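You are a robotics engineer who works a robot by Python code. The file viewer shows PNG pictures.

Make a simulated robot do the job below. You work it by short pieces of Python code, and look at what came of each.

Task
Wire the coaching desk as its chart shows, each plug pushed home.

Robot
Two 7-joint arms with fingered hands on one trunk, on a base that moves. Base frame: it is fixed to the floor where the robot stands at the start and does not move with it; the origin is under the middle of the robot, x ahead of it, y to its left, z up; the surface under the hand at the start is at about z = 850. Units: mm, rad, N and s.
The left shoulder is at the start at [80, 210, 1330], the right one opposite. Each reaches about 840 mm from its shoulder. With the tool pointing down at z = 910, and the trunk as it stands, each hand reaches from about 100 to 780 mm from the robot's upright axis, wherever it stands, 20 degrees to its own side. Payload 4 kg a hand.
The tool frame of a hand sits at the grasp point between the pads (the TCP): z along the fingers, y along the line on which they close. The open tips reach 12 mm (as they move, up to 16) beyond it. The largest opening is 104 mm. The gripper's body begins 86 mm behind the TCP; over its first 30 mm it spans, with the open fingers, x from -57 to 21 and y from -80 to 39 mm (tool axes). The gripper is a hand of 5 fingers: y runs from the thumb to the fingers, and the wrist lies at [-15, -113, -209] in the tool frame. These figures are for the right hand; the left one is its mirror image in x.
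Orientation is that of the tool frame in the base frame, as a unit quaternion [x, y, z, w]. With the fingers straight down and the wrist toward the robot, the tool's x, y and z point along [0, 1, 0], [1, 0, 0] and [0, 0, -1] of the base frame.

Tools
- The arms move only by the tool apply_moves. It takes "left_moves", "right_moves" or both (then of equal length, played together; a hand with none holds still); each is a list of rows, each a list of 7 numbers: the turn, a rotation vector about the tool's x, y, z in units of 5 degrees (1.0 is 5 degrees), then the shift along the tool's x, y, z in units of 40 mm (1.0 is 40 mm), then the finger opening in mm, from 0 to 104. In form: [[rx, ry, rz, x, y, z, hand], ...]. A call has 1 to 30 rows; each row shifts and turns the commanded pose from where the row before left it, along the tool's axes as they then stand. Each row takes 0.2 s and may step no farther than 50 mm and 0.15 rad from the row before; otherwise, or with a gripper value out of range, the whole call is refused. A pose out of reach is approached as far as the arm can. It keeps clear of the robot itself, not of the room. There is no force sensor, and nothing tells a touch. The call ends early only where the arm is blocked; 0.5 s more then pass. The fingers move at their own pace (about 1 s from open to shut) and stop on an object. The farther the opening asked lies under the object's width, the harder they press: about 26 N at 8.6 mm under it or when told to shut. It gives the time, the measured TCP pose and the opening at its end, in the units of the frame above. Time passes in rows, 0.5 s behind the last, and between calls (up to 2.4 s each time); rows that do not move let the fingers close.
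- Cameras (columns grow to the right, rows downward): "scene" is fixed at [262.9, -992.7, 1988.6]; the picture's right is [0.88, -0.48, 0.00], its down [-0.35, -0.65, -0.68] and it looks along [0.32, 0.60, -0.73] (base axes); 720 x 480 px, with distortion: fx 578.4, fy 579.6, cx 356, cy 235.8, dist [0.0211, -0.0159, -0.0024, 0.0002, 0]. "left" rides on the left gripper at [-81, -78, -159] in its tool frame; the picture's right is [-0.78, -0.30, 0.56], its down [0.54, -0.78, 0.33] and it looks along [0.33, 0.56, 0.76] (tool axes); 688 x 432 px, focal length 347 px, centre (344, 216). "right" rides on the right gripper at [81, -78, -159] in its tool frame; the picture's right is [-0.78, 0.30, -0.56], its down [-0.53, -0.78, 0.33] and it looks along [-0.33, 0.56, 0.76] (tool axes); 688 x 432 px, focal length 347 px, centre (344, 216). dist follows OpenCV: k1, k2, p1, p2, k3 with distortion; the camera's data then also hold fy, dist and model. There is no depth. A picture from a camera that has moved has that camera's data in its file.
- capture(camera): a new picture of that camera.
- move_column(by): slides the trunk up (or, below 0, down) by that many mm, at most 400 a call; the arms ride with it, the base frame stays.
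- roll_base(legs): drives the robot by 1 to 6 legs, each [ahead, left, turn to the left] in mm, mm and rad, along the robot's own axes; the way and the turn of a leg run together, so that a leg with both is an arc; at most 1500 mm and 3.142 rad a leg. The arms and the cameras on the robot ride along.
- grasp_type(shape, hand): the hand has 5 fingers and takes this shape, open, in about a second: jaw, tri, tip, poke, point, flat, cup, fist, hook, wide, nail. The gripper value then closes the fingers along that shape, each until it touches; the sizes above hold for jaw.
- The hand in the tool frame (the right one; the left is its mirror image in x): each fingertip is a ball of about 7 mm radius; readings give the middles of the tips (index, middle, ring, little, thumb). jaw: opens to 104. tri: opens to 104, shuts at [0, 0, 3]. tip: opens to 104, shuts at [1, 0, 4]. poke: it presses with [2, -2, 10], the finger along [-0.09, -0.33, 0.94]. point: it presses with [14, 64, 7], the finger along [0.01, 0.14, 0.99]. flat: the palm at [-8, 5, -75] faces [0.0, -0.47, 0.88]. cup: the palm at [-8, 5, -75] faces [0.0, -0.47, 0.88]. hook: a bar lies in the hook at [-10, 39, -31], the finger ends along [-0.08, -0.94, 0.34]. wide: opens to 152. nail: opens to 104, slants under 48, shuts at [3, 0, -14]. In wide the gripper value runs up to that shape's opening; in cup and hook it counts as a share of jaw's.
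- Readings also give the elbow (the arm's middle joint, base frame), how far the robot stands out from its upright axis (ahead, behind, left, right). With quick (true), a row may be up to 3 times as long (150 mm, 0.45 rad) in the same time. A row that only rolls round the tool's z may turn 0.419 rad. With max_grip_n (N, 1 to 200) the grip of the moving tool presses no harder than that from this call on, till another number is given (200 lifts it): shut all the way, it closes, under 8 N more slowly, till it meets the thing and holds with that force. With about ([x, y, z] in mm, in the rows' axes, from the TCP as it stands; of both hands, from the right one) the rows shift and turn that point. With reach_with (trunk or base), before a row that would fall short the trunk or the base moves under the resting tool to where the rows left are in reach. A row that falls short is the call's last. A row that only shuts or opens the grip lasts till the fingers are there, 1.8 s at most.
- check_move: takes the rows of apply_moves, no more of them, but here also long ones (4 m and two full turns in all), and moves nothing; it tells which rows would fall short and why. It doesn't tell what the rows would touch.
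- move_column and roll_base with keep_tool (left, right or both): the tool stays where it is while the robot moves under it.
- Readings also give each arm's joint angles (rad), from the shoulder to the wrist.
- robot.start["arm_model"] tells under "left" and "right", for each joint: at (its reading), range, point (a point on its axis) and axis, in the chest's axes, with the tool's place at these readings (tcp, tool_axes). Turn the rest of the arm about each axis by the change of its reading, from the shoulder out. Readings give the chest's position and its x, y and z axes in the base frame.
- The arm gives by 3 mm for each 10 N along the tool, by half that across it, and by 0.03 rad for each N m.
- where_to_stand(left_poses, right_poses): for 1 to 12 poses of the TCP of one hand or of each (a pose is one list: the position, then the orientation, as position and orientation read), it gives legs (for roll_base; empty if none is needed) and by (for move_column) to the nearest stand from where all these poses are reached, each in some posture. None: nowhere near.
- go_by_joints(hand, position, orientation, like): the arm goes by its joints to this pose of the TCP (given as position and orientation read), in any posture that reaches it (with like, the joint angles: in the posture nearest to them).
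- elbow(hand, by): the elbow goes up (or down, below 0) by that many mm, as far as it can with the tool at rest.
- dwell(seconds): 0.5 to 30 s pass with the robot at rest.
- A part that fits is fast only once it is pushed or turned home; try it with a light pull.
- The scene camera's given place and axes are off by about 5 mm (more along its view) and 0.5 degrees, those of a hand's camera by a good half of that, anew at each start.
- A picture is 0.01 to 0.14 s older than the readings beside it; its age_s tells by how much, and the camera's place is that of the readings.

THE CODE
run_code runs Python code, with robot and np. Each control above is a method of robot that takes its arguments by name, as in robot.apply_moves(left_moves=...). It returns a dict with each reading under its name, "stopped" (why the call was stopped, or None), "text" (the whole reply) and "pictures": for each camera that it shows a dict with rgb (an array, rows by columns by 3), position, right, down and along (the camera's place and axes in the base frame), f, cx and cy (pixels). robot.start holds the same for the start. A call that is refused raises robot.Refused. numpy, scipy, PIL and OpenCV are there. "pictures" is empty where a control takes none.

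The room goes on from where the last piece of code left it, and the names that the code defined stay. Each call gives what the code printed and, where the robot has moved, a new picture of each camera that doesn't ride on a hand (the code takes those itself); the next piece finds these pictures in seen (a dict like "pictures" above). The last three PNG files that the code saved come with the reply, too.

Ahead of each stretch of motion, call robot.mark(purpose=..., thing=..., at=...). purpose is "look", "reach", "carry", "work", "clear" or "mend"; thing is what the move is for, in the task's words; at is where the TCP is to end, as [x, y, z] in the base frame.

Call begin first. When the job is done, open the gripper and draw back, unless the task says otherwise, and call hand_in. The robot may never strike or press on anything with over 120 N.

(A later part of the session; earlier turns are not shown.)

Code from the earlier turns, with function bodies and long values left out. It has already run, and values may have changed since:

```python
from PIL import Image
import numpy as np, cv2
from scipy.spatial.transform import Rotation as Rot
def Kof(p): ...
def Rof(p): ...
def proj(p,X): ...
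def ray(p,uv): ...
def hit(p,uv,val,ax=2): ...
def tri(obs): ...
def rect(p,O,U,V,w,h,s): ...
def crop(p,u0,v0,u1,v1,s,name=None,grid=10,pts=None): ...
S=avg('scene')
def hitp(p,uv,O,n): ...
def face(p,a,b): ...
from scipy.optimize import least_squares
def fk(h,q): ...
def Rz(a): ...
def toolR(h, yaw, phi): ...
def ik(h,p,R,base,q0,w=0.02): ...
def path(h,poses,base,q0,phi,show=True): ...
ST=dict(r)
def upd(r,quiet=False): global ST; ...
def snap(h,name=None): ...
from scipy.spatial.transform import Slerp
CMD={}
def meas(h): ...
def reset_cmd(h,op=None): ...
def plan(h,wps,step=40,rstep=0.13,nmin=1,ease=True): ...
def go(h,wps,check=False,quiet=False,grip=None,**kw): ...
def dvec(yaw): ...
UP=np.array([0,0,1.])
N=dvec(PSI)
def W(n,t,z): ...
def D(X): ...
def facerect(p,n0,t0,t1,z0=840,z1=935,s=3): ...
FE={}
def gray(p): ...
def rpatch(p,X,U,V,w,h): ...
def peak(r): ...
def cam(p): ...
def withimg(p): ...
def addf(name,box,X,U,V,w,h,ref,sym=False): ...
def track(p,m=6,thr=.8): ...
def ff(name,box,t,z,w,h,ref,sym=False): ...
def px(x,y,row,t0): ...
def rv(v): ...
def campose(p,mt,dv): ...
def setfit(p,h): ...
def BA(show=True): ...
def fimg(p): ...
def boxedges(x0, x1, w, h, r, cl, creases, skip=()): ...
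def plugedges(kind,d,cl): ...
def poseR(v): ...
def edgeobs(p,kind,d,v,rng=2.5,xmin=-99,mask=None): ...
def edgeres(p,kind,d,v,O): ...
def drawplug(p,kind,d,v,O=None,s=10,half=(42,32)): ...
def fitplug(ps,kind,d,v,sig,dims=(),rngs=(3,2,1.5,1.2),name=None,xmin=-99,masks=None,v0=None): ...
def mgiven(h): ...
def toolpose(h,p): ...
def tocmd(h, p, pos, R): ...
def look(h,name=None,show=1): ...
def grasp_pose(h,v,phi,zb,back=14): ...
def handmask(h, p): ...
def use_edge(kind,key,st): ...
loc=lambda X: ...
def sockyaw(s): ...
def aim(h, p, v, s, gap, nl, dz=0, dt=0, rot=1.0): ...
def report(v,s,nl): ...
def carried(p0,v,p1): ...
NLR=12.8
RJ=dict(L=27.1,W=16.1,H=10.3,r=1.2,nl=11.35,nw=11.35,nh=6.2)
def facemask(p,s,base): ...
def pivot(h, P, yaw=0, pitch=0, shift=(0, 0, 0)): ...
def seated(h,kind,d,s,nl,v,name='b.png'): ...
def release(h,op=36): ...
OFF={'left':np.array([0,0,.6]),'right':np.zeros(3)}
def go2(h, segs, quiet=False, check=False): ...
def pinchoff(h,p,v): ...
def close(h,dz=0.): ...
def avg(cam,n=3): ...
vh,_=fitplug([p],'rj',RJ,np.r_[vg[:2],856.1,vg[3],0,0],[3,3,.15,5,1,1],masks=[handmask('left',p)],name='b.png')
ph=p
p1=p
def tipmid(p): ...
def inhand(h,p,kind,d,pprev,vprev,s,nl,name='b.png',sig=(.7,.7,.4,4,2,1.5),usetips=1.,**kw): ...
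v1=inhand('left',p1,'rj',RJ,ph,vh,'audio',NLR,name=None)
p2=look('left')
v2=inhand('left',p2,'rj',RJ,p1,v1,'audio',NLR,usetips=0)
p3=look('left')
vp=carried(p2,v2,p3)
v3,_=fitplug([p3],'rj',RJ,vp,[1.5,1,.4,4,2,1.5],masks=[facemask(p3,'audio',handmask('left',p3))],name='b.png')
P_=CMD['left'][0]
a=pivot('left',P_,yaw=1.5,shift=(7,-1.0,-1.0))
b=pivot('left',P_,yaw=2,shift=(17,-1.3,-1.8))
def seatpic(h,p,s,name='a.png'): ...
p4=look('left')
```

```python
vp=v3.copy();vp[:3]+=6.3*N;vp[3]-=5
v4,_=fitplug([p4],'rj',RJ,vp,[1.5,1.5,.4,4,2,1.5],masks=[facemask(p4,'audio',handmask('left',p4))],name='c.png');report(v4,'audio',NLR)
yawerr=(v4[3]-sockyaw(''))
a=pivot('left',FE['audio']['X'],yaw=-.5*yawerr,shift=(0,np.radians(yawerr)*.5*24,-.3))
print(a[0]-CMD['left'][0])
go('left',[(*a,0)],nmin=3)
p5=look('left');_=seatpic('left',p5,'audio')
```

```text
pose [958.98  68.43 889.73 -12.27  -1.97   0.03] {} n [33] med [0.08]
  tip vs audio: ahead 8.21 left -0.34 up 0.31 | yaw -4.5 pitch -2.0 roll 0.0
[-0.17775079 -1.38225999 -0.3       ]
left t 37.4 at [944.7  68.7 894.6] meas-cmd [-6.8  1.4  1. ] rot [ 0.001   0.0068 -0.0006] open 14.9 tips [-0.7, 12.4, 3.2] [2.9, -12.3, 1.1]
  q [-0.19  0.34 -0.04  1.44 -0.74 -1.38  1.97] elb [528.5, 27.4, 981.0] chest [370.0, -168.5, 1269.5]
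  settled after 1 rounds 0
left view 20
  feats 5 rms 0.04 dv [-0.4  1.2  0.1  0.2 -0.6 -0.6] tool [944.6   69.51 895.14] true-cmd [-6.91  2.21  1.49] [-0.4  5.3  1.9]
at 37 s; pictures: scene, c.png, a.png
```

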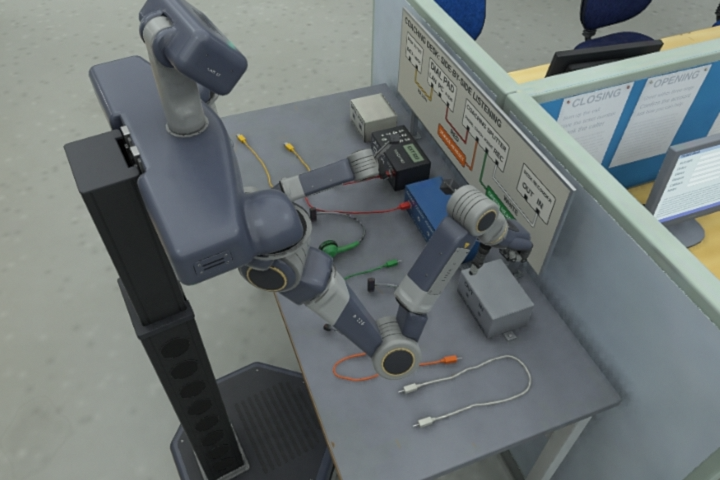

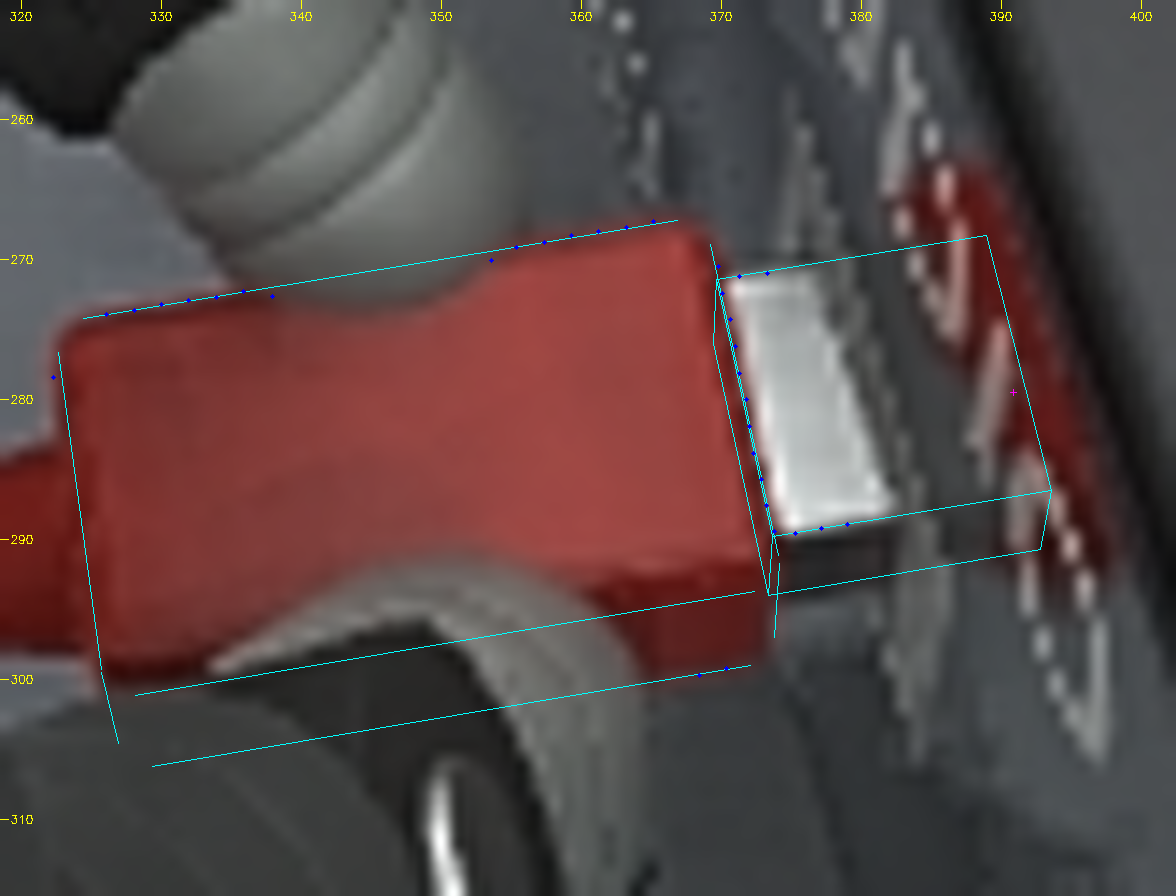

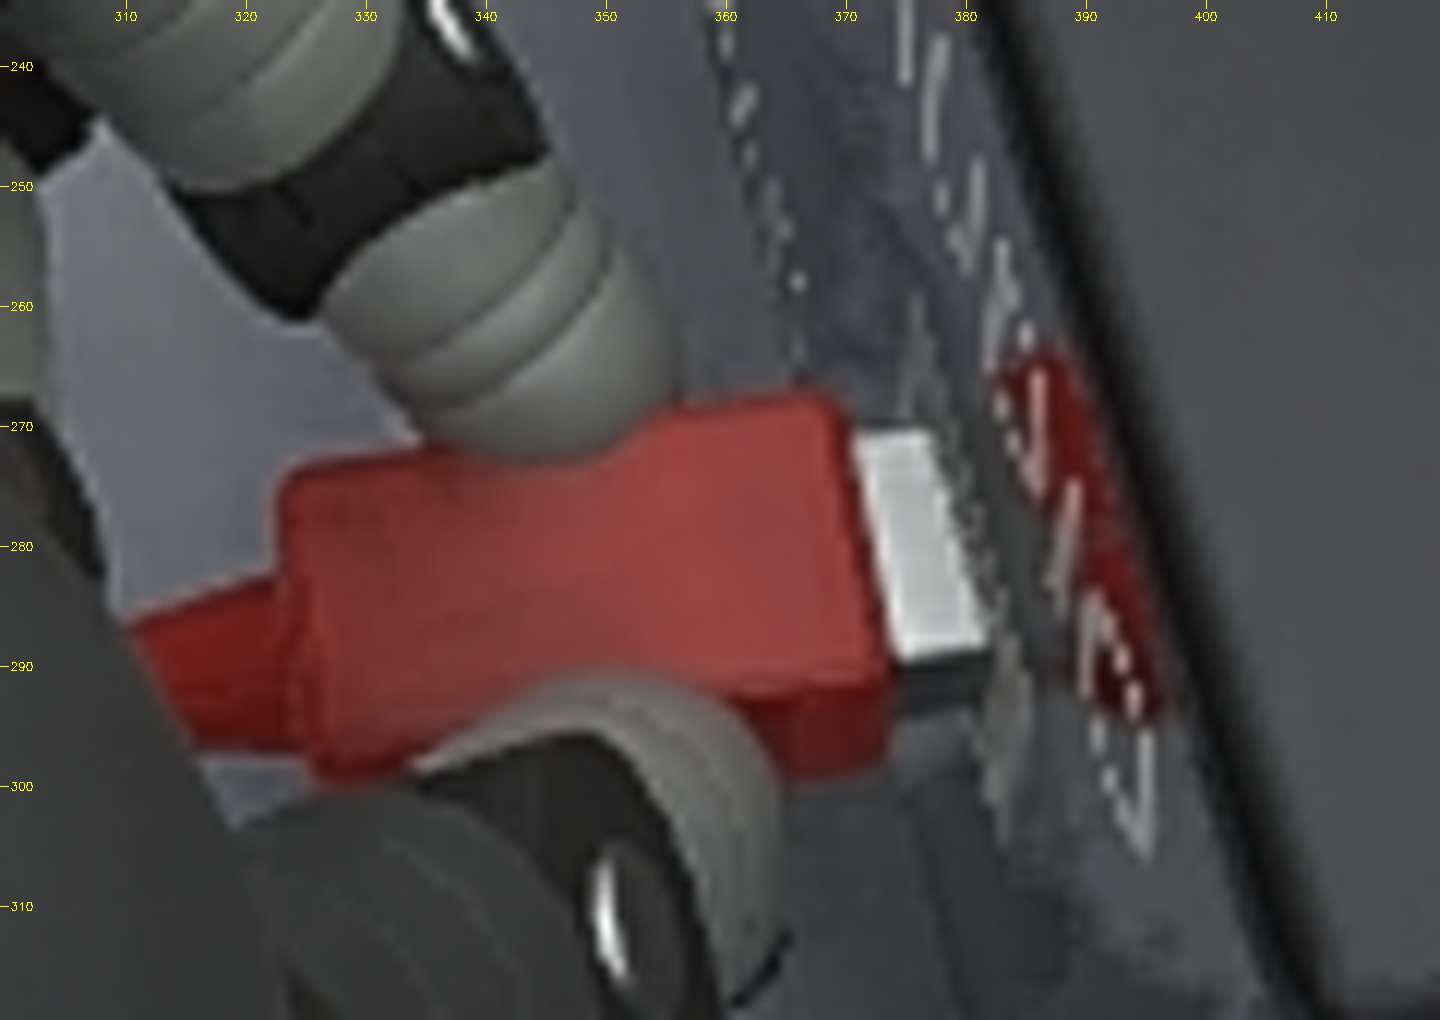

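```python
v5_,_=fitplug([p5],'rj',RJ,carried(p4,v4,p5),[1.5,1.5,.4,4,2,1.5],masks=[facemask(p5,'audio',handmask('left',p5))]);report(v5_,'audio',NLR)
a=pivot('left',FE['audio']['X'],yaw=1.5,shift=(0,-1.7,-.3))
go('left',[(*a,0)],nmin=3)
p6=look('left');_=seatpic('left',p6,'audio')
```

```text
pose [959.35  68.16 889.62 -11.07  -2.47  -0.38] {} n [34] med [0.08]
  tip vs audio: ahead 8.52 left -0.31 up 0.38 | yaw -3.3 pitch -2.5 roll -0.4
left t 38.2 at [947.   66.9 895.9] meas-cmd [-4.3  1.6  2.6] rot [ 0.0008 -0.0013  0.0005] open 14.7 tips [-0.7, 12.4, 3.2] [0.9, -11.5, 1.2]
  q [-0.2   0.35 -0.04  1.42 -0.75 -1.4   2.01] elb [535.0, 27.7, 982.9] chest [371.5, -169.7, 1269.6]
left view 21
  feats 5 rms 0.05 dv [ 0.7  0.1  0.2 -0.   0.  -0.5] tool [946.65  67.21 894.87] true-cmd [-4.64  1.9   1.52] [ 2.4  0.8 -0.5]
at 38 s; pictures: scene, a.png
```

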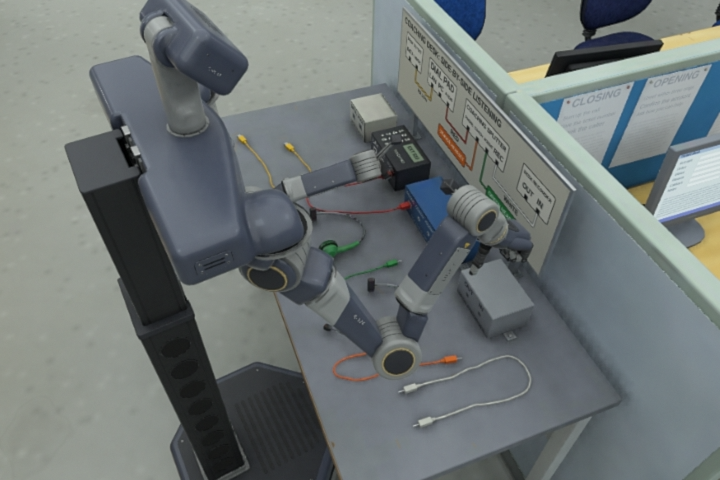

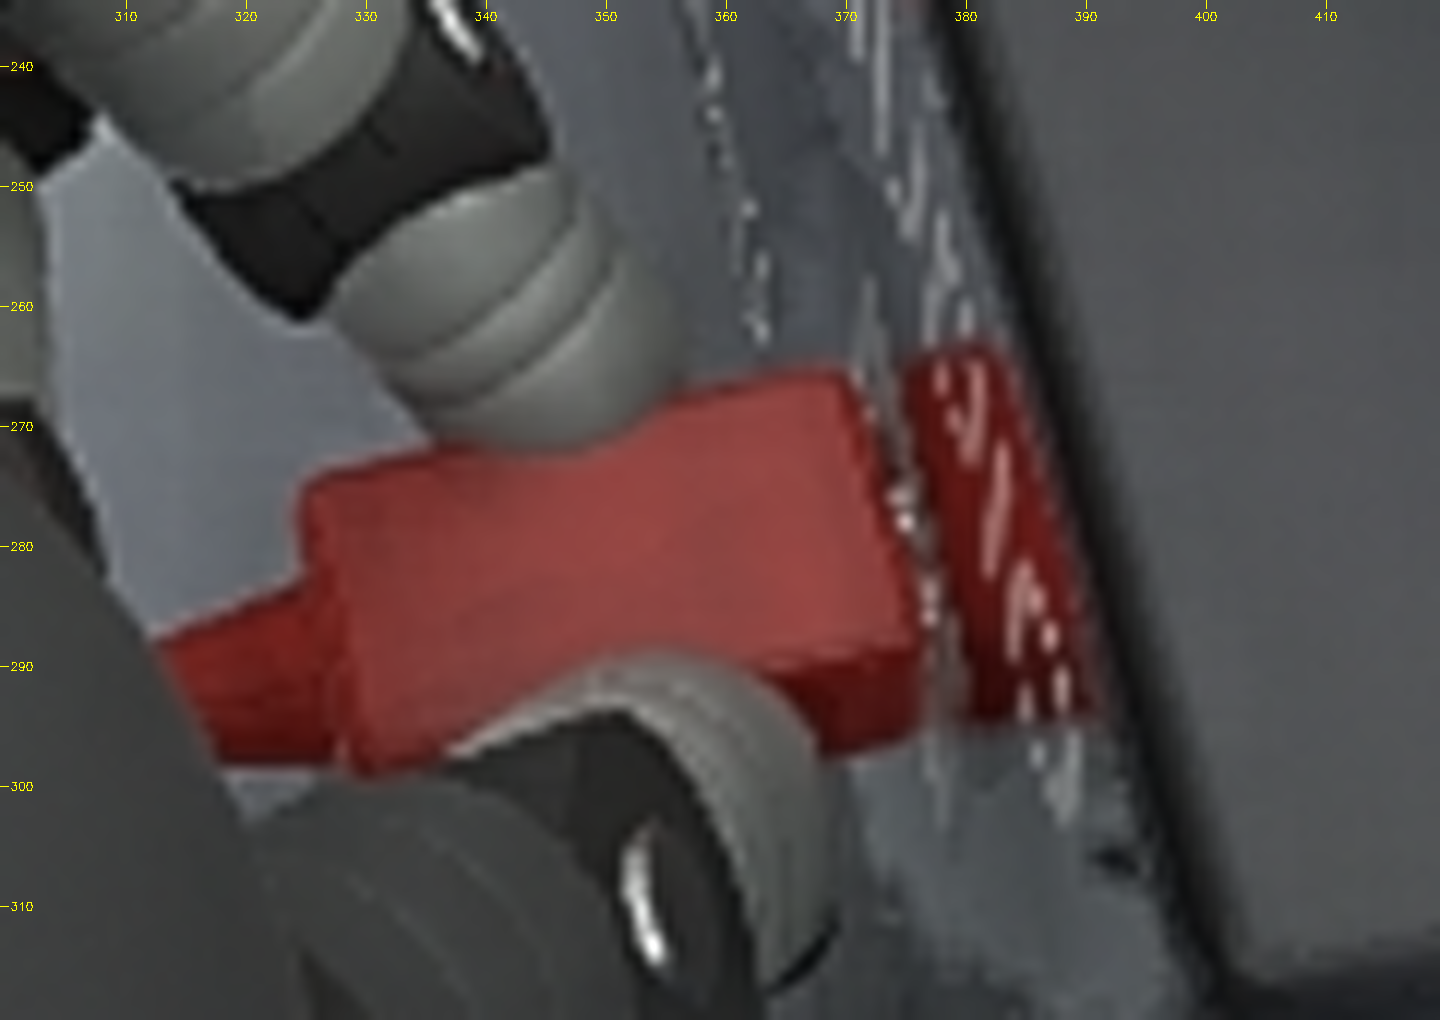

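```python
a=pivot('left',FE['audio']['X'],shift=(2,0,-.2))
go('left',[(*a,0)],nmin=2)
p7=look('left')
def pull(h,p,extra=3.2):
    e=Rz(sockyaw('')).T@(toolpose(h,p)[0]-CMD[h][0])
    a=pivot(h,CMD[h][0],shift=(e[0]-extra,e[1]*.9,e[2]*.8))
    go(h,[(*a,0)],nmin=3,step=4,quiet=True)
    return look(h)
p8=pull('left',p7)
Image.fromarray(np.hstack([crop(q,335,245,395,310,12) for q in (p7,p8)])).save('a.png')
```

```text
left t 38.7 at [947.2  66.8 895.9] meas-cmd [-6.1  1.8  2.8] rot [ 0.0033  0.0006 -0.0008] open 14.9 tips [-0.7, 12.4, 3.2] [-0.1, -12.1, 1.5]
  q [-0.2   0.35 -0.04  1.41 -0.75 -1.4   2.01] elb [529.3, 26.7, 981.6] chest [371.3, -168.6, 1269.6]
  settled after 1 rounds 0
left view 22
  feats 4 rms 0.03 dv [ 0.6 -0.1  0.1 -0.4 -0.6 -0. ] tool [946.77  67.03 894.88] true-cmd [-6.5   1.99  1.73] [ 2.6  1.4 -0.1]
left t 39.8 at [943.6  67.9 895.4] meas-cmd [0.  0.5 0.9] rot [ 0.0012 -0.0038 -0.0077] open 14.8 tips [-0.7, 12.4, 3.2] [-1.6, -11.7, 0.5]
left view 23
  feats 5 rms 0.03 dv [-1.  -0.1 -0.1 -1.1  0.1  0.9] tool [944.59  67.24 894.71] true-cmd [ 1.01 -0.12  0.18] [ 1.4 -4.  -7.9]
at 40 s; pictures: scene, a.png
```

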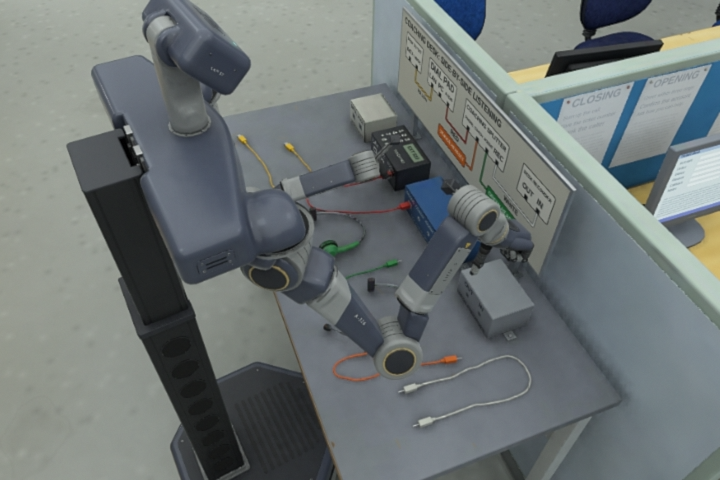

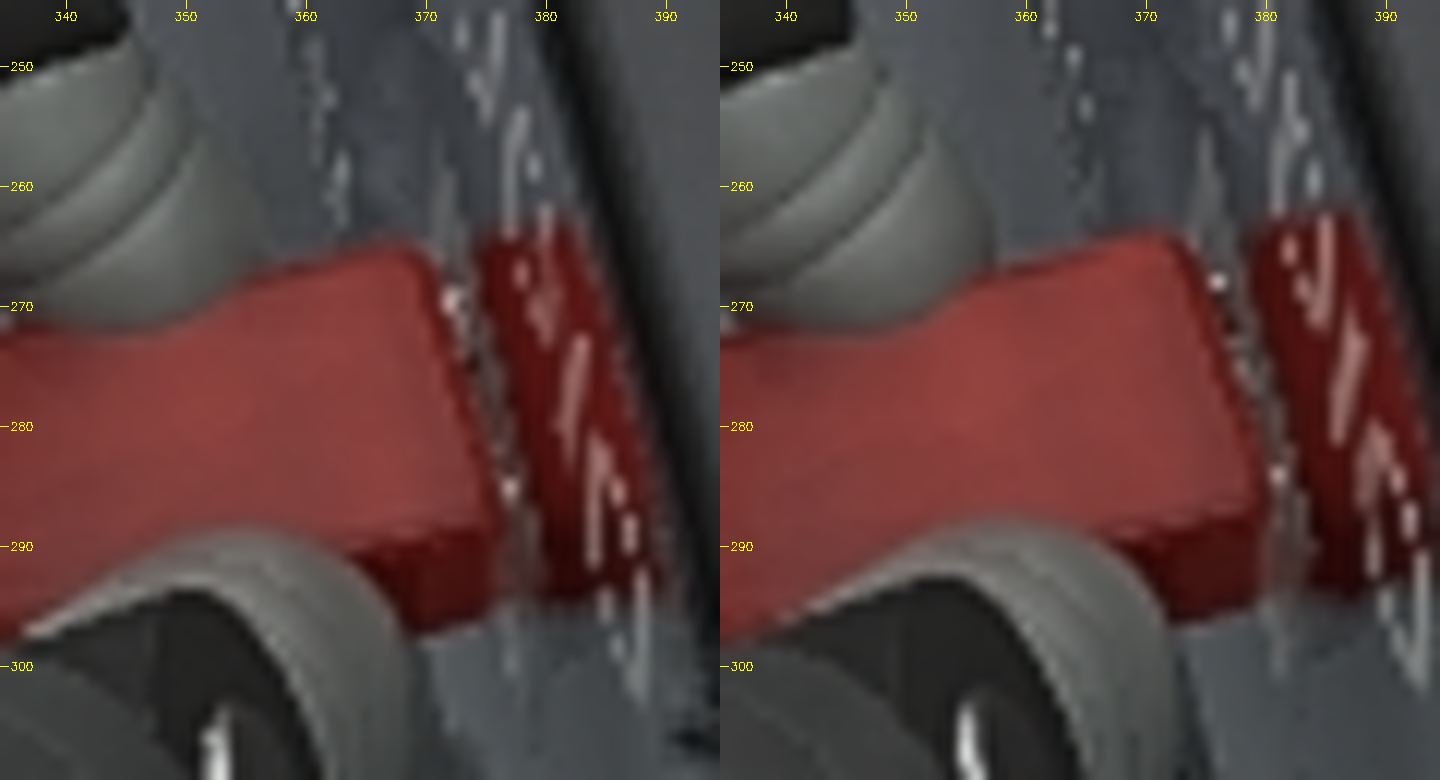

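```python
Sx=avg('scene')
# correct the scene camera with the sockets and plugs known from the hand cameras
obsS=[(FE['data']['X'],(353.5,116)),(FE['voice']['X'],(360.2,126)),(FE['lan']['X'],(374.7,149.8)),(FE['pc']['X'],(382,161.8)),(FE['audio']['X'],(389.8,173.8)),(FE['phone']['X'],(409.3,204.2)),(FE['coach']['X'],(418.3,218.3)),(FE['agent']['X'],(427.7,233)),(FE['rec']['X'],(437.8,249)),(FE['out']['X'],(466.5,294.5)),(np.array([864.7,75.8,858]),(358.7,190.7)),(np.array([917.5,135.5,858]),(363.7,173))]
def scam(x,p):
    R=Rof(p).T@rv(x[3:]*1e-3);q=dict(p);q.update(position=p['position']+x[:3],right=R[:,0],down=R[:,1],along=R[:,2]);return q
s=least_squares(lambda x:np.r_[np.concatenate([(proj(scam(x,S),X)-uv)/.3 for X,uv in obsS]),x/np.array([4,4,5,7,7,7])],np.zeros(6));SX=s.x
print(SX.round(1),np.round(s.fun[:-6]*.3,1))
def top(name='top.png'):
    q=scam(SX,avg('scene'));im=rect(q,(1100,650,856),(0,-1,0),(-1,0,0),1400,680,1.1).copy()
    for y in range(600,-750,-100): x=int((650-y)*1.1);cv2.line(im,(x,0),(x,10),(255,255,0));cv2.putText(im,str(y),(x-14,24),0,.45,(255,255,0))
    for x in range(1000,400,-100): y=int((1100-x)*1.1);cv2.line(im,(0,y),(10,y),(255,255,0));cv2.putText(im,str(x),(12,y+4),0,.45,(255,255,0))
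    Image.fromarray(im).save(name);return q
Sc=top()
a=crop(p8,0,60,140,230,6,'a.png')
```

```text
[ 0.9  1.2  0.6  1.6  8.4 -1.9] [ 0.   0.1 -0.2  0.3  0.  -0.2  0.1 -0.5  0.1 -0.3 -0.  -0.   0.   0.1  0.1  0.3 -0.1 -0.1 -0.1 -0.1 -0.4  0.3  0.5  0.1]
at 40 s; pictures: top.png, a.png
```

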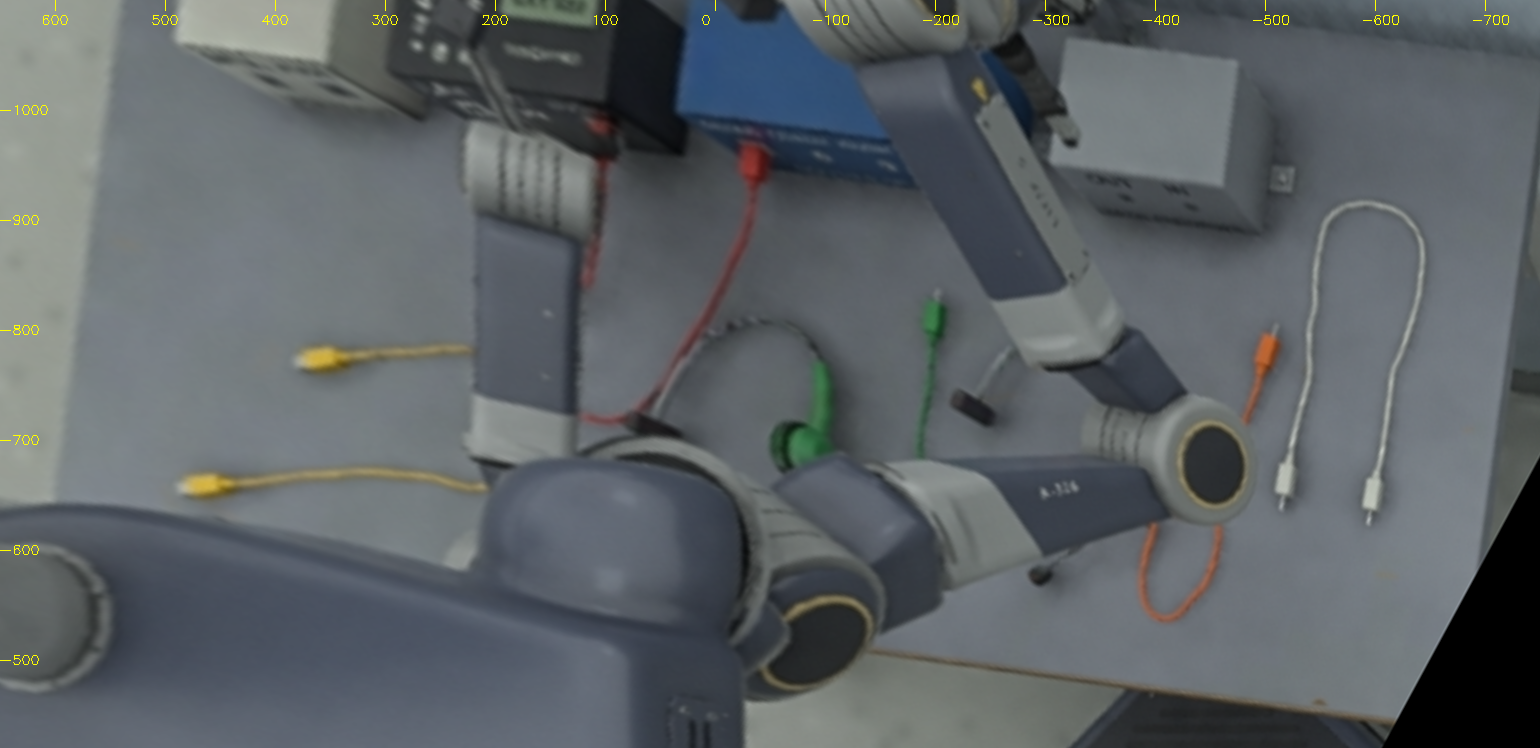

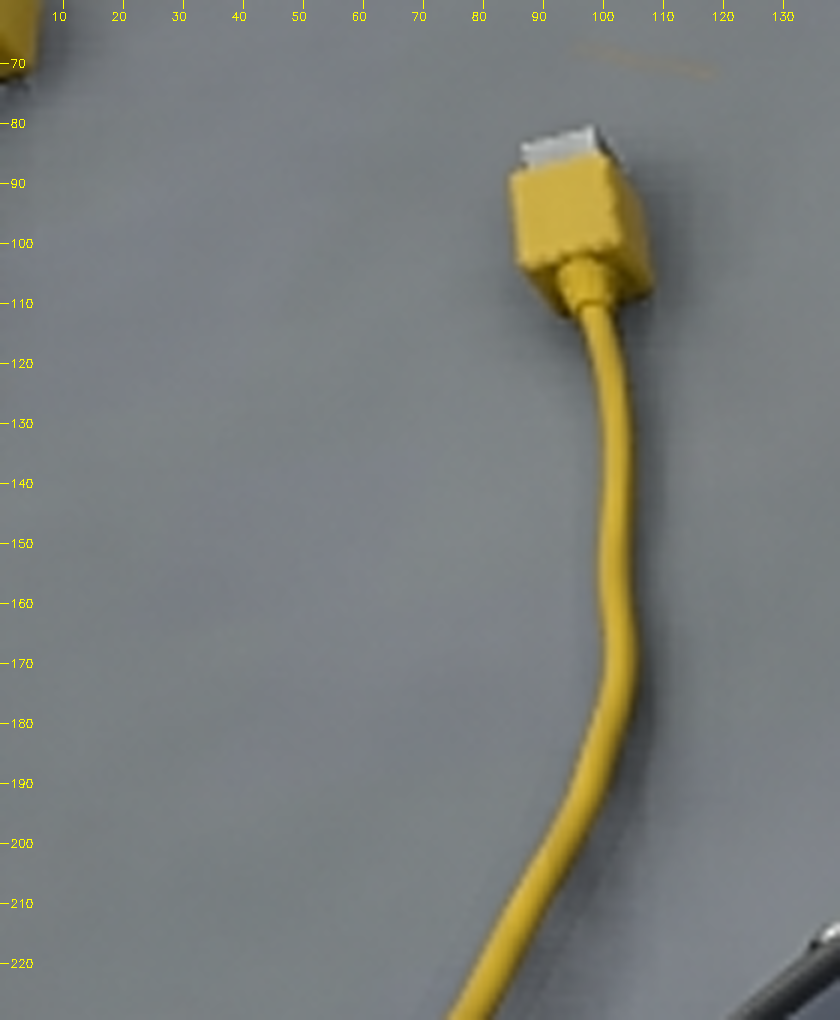

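```python
base=(371,-168.4,.5,1270)
Yp=[('audio',(946,68,893),-5),('y1',(773,360,858),96),('lan',(966,188,893),-7.8),('y2',(659,464,858),93),('voice',(985,308,893),-7.8)]
for phi in (35,25): path('left',Yp,base,ST['left_joint angles'],phi)
YL=dict(RJ)
vy1,_=fitplug([p8],'rj',YL,[772,373,856.1,96,0,0],[8,8,.1,10,1,1],rngs=(6,4,2,1.5),name='b.png')
gp,gR=grasp_pose('left',vy1,35,857.8)
cp,cR,_=CMD['left'];mid=Slerp([0,1],Rot.from_matrix([cR,gR]))
wps=[(cp+28*UP-12*N,cR,36),((cp+gp)/2+70*UP-25*N,mid(.5).as_matrix(),36),(gp+40*UP-6*dvec(vy1[3]),gR,36)]
go2('left',[(wps,dict(step=36)),([(gp,gR,33)],dict(step=12))],check=True)
```

```text
left audio   err   0.0 marg 0.72 [-0.39  0.31  0.21  1.46 -0.79 -1.29  1.89] elb [517.  12. 979.] wr [ 804.  -34. 1056.]
left y1      err   0.0 marg 0.17 [ 0.04  0.94  1.18  0.69 -1.69 -1.62  2.83] elb [ 688.   37. 1087.] wr [ 900.  240. 1021.]
left lan     err   0.0 marg 1.15 [-0.64  0.58  1.18  1.41 -0.8  -0.82  1.21] elb [ 567.  -65. 1015.] wr [ 819.   93. 1056.]
left y2      err   0.0 marg 0.54 [ 0.19  0.79  1.18  1.   -1.6  -1.37  2.47] elb [ 657.   65. 1053.] wr [ 779.  338. 1021.]
left voice   err   0.0 marg 1.15 [-0.17  0.7   1.04  1.18 -0.61 -0.73  0.88] elb [ 631.   -3. 1035.] wr [ 839.  213. 1056.]
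left audio   err   0.0 marg 0.60 [-0.45  0.44  0.34  1.38 -0.81 -1.41  1.71] elb [547. -10. 991.] wr [ 834.  -36. 1076.]
left y1      err   0.0 marg 0.33 [ 0.1   1.01  1.28  0.69 -1.69 -1.63  2.68] elb [ 702.   51. 1106.] wr [ 896.  270. 1041.]
left lan     err   0.0 marg 1.08 [-0.59  0.74  1.21  1.33 -0.99 -0.92  1.12] elb [ 604.  -81. 1043.] wr [ 849.   89. 1076.]
left y2      err   0.0 marg 0.59 [ 0.27  0.89  1.24  0.95 -1.61 -1.41  2.3 ] elb [ 676.   87. 1076.] wr [ 778.  368. 1041.]
left voice   err   0.0 marg 1.07 [-0.16  0.83  1.1   1.1  -0.87 -0.82  0.88] elb [ 661.   -7. 1062.] wr [ 869.  209. 1076.]
code17:71: RuntimeWarning: invalid value encountered in divide
  a,b=E[key];t=(b-a)/np.linalg.norm(b-a);r.append((q-a)@np.array([-t[1],t[0]]))
pose [771.56 366.54 856.09  98.66   0.37   0.3 ] {} n [29] med [0.07]
21 rows: every row is in reach
left fingertips at the last pose, as now bent (base frame): [[761.0, 351.0, 858.0], [781.0, 310.0, 904.0], [785.0, 293.0, 899.0], [789.0, 281.0, 896.0], [784.0, 354.0, 860.0]]
at 40 s; pictures: scene, b.png
```

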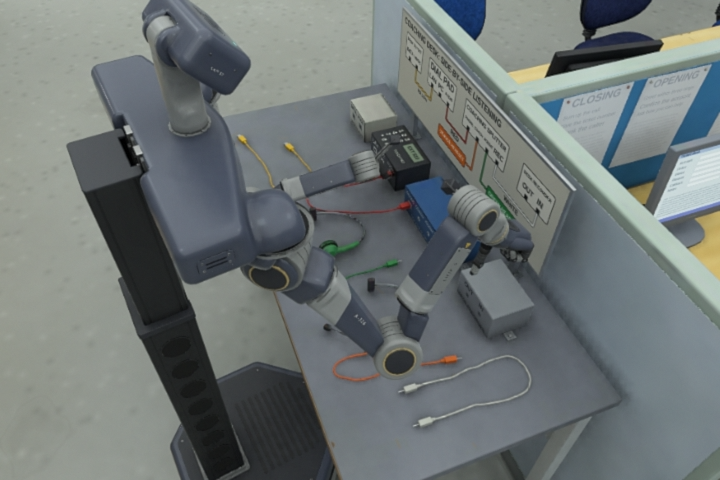

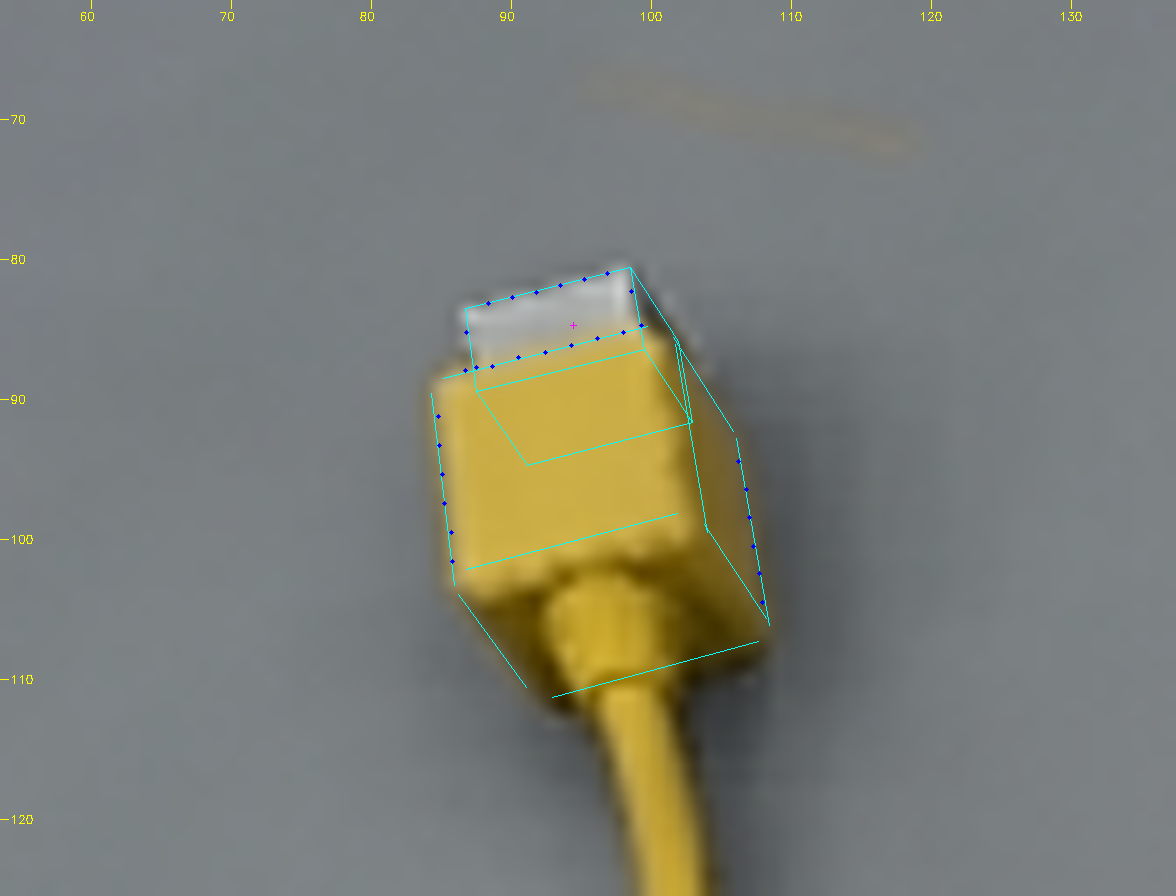

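```python
release('left')
robot.mark(purpose='reach',thing='yellow lead plug',at=[float(x) for x in gp])
go2('left',[(wps,dict(step=38)),([(gp+12*UP,gR,34)],dict(step=14))])
p=look('left','l.png')
vg,_=fitplug([p],'rj',YL,vy1,[3,3,.1,5,1,1],name='b.png',rngs=(5,3,2,1.5));pinchoff('left',p,vg)
```

```text
released, opening 37.0
left t 46.4 at [775.5 350.7 873.2] meas-cmd [1.9 0.9 0.5] rot [-0.0021  0.0027 -0.0049] open 34.3 tips [0.1, 24.4, 3.8] [0.2, -24.1, 3.0]
  q [ 0.14  0.83  0.7   0.73 -1.28 -1.83  2.85] elb [660.7, 61.9, 1055.7] chest [373.6, -168.3, 1270.4]
  settled after 1 rounds 11
left view 24
  feats 0 rms -1.00 dv [0. 0. 0. 0. 0. 0.] tool [774.15 350.01 872.39] true-cmd [ 0.55  0.22 -0.29] [-1.3  5.2 -3.8]
pose [769.85 366.48 856.16  98.52   0.17   0.06] {} n [76] med [0.09]
  pinch middle in plug frame [-15.1  -1.6  13.3]
at 46 s; pictures: scene, l.png, b.png
```

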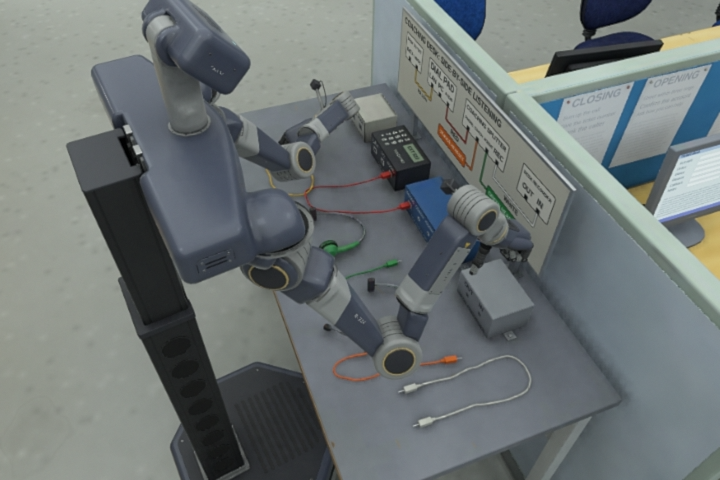

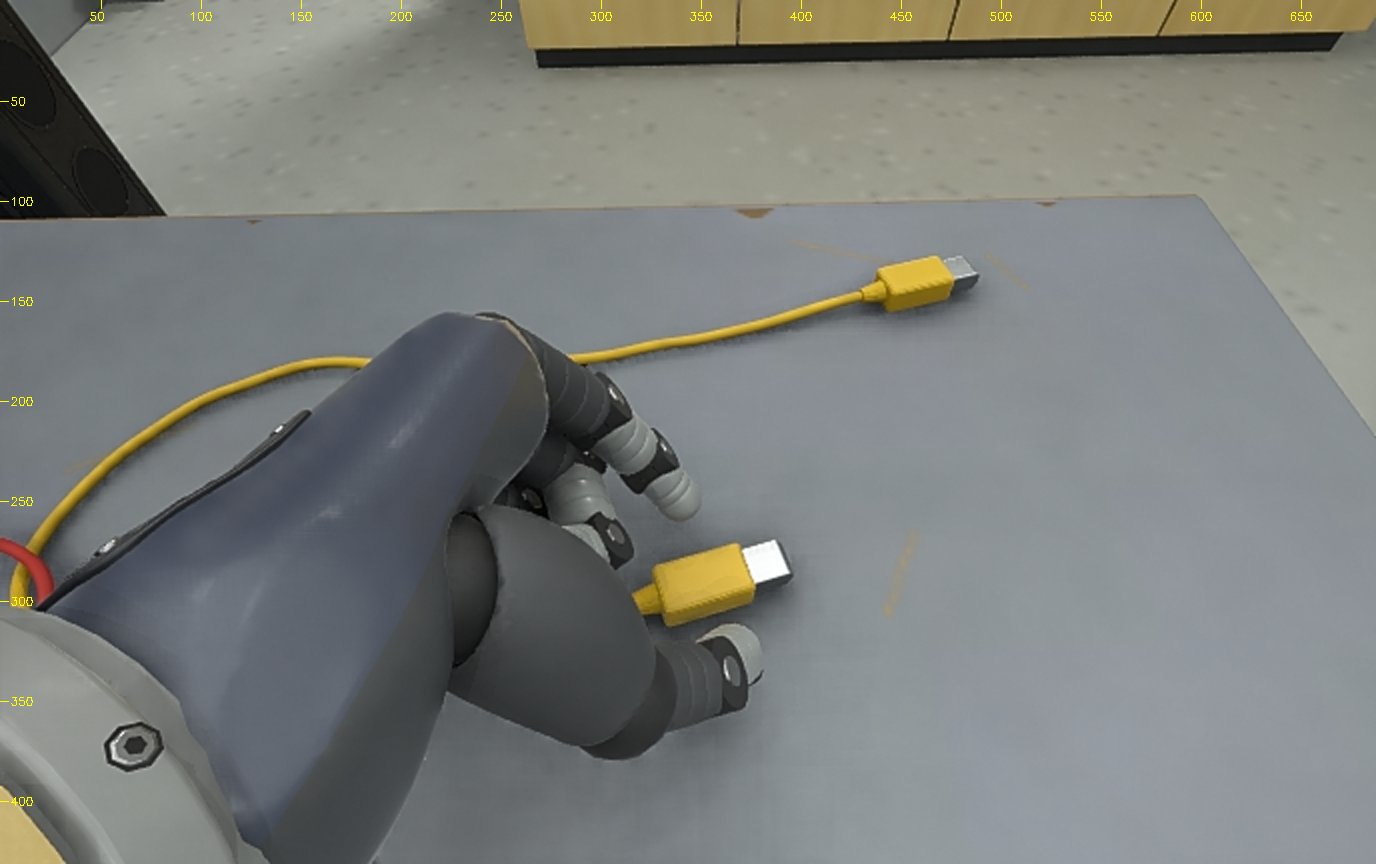

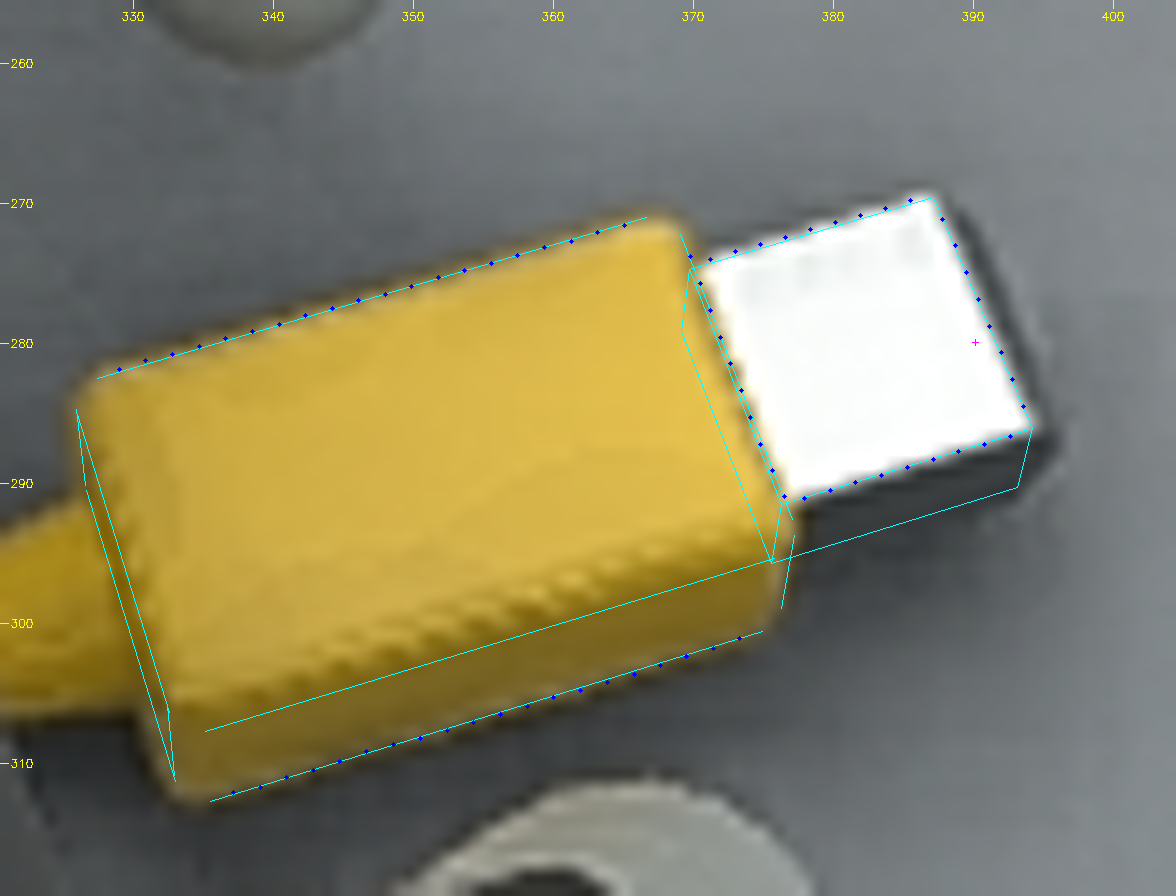

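```python
def descend_close(h,p,v,phi,ztool,back=15.5,lat=-1.):
    gp,gR=grasp_pose(h,v,phi,858,back);gp[2]=ztool;gp=gp+lat*dvec(v[3]+90)*(1 if h=='left' else -1)
    cp,cR=tocmd(h,p,gp,gR);cp[2]=ztool-OFF[h][2]
    go2(h,[([(cp,cR,30)],dict(step=7,nmin=2)),([(cp,cR,14),(cp,cR,0)],dict(nmin=4))],quiet=True)
    return look(h)
OFF['left']=np.array([0,0,.3])
ph=descend_close('left',p,vg,35,861.1)
vh,_=fitplug([ph],'rj',YL,np.r_[vg[:2],856.1,vg[3],0,0],[3,3,.15,5,1,1],masks=[handmask('left',ph)],name='b.png');pinchoff('left',ph,vh)
print(ST['left_fingertips'])
```

```text
left t 48.7 at [771.9 349.5 861.6] meas-cmd [-0.6  1.3  0.8] rot [-0.0037  0.0008  0.002 ] open 18.2 tips [-1.5, 11.4, 3.7] [-1.2, -12.7, 2.0]
  settled after 1 rounds 0
left view 25
  feats 0 rms -1.00 dv [0. 0. 0. 0. 0. 0.] tool [771.87 348.18 861.96] true-cmd [-0.65  0.01  1.16] [-4.5  2.8  4.7]
pose [768.03 366.77 856.17  95.9   -0.59   1.93] {} n [54] med [0.07]
  pinch middle in plug frame [-16.1  -2.3   4.5]
[[-1.5, 11.4, 3.7], [9.1, -1.9, -57.7], [24.9, -5.7, -63.0], [36.6, -6.2, -69.7], [-1.2, -12.7, 2.0]]
at 49 s; pictures: scene, b.png
```

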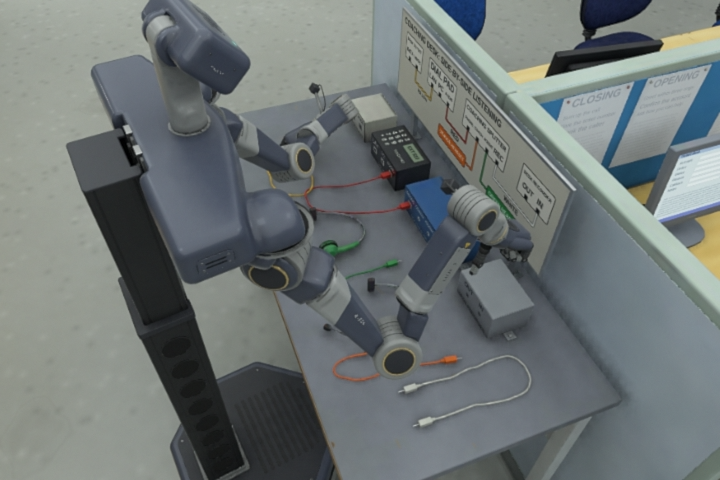

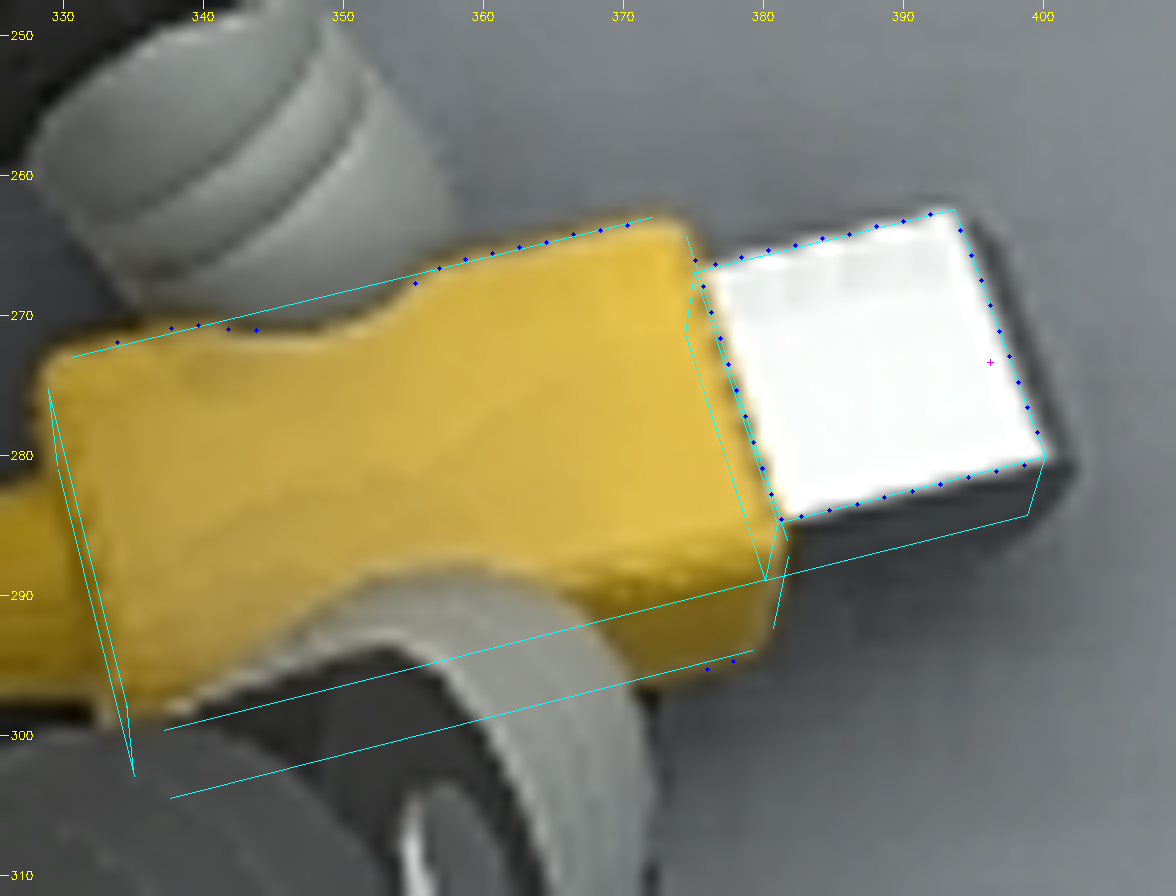

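```python
tp_,tR_=aim('left',ph,vh,'lan',6,NLR,dz=.8)
cp,cR,_=CMD['left']
mid=Slerp([0,1],Rot.from_matrix([cR,tR_]))
robot.mark(purpose='carry',thing='yellow lead plug to LAN',at=[float(x) for x in tp_])
segs=[([(cp+np.array([3,0,25]),mid(.04).as_matrix(),0),(np.array([850,295,925.]),mid(.5).as_matrix(),0),(tp_-18*N+2*UP,tR_,0)],dict(step=35)),([(tp_,tR_,0)],dict(step=7))]
go2('left',segs,check=True)
go2('left',segs)
p1=look('left','l.png')
v1=inhand('left',p1,'rj',YL,ph,vh,'lan',NLR)
```

```text
20 rows: every row is in reach
left fingertips at the last pose, as now bent (base frame): [[944.0, 197.0, 893.0], [900.0, 189.0, 939.0], [883.0, 187.0, 935.0], [871.0, 187.0, 932.0], [942.0, 173.0, 895.0]]
left t 53.4 at [940.2 185.5 897.4] meas-cmd [-2.1  0.2  1.8] rot [ 0.0017  0.0003 -0.0044] open 15.9 tips [-1.1, 12.1, 3.3] [-1.1, -12.7, 2.4]
  q [-0.21  0.3   0.44  1.52 -0.59 -1.11  1.52] elb [518.3, 20.3, 977.4] chest [373.2, -168.7, 1270.4]
  settled after 1 rounds 0
left view 26
  feats 9 rms 0.05 dv [ 0.2 -0.1 -0.3  0.4 -0.6 -0.6] tool [939.5  183.72 896.56] true-cmd [-2.8  -1.62  0.96] [ 0.6  0.9 -3.6]
  tips moved (ahead,left,up) [-0.22  0.33 -0.15] prior [958.17 182.97 890.39  -8.27  -0.19  -0.16]
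pose [958.   182.29 890.23  -5.47   0.49  -1.44] {} n [57] med [0.05]
  tip vs lan: ahead -8.21 left -1.99 up 0.22 | yaw 2.3 pitch 0.5 roll -1.4
at 53 s; pictures: scene, l.png, b.png
```

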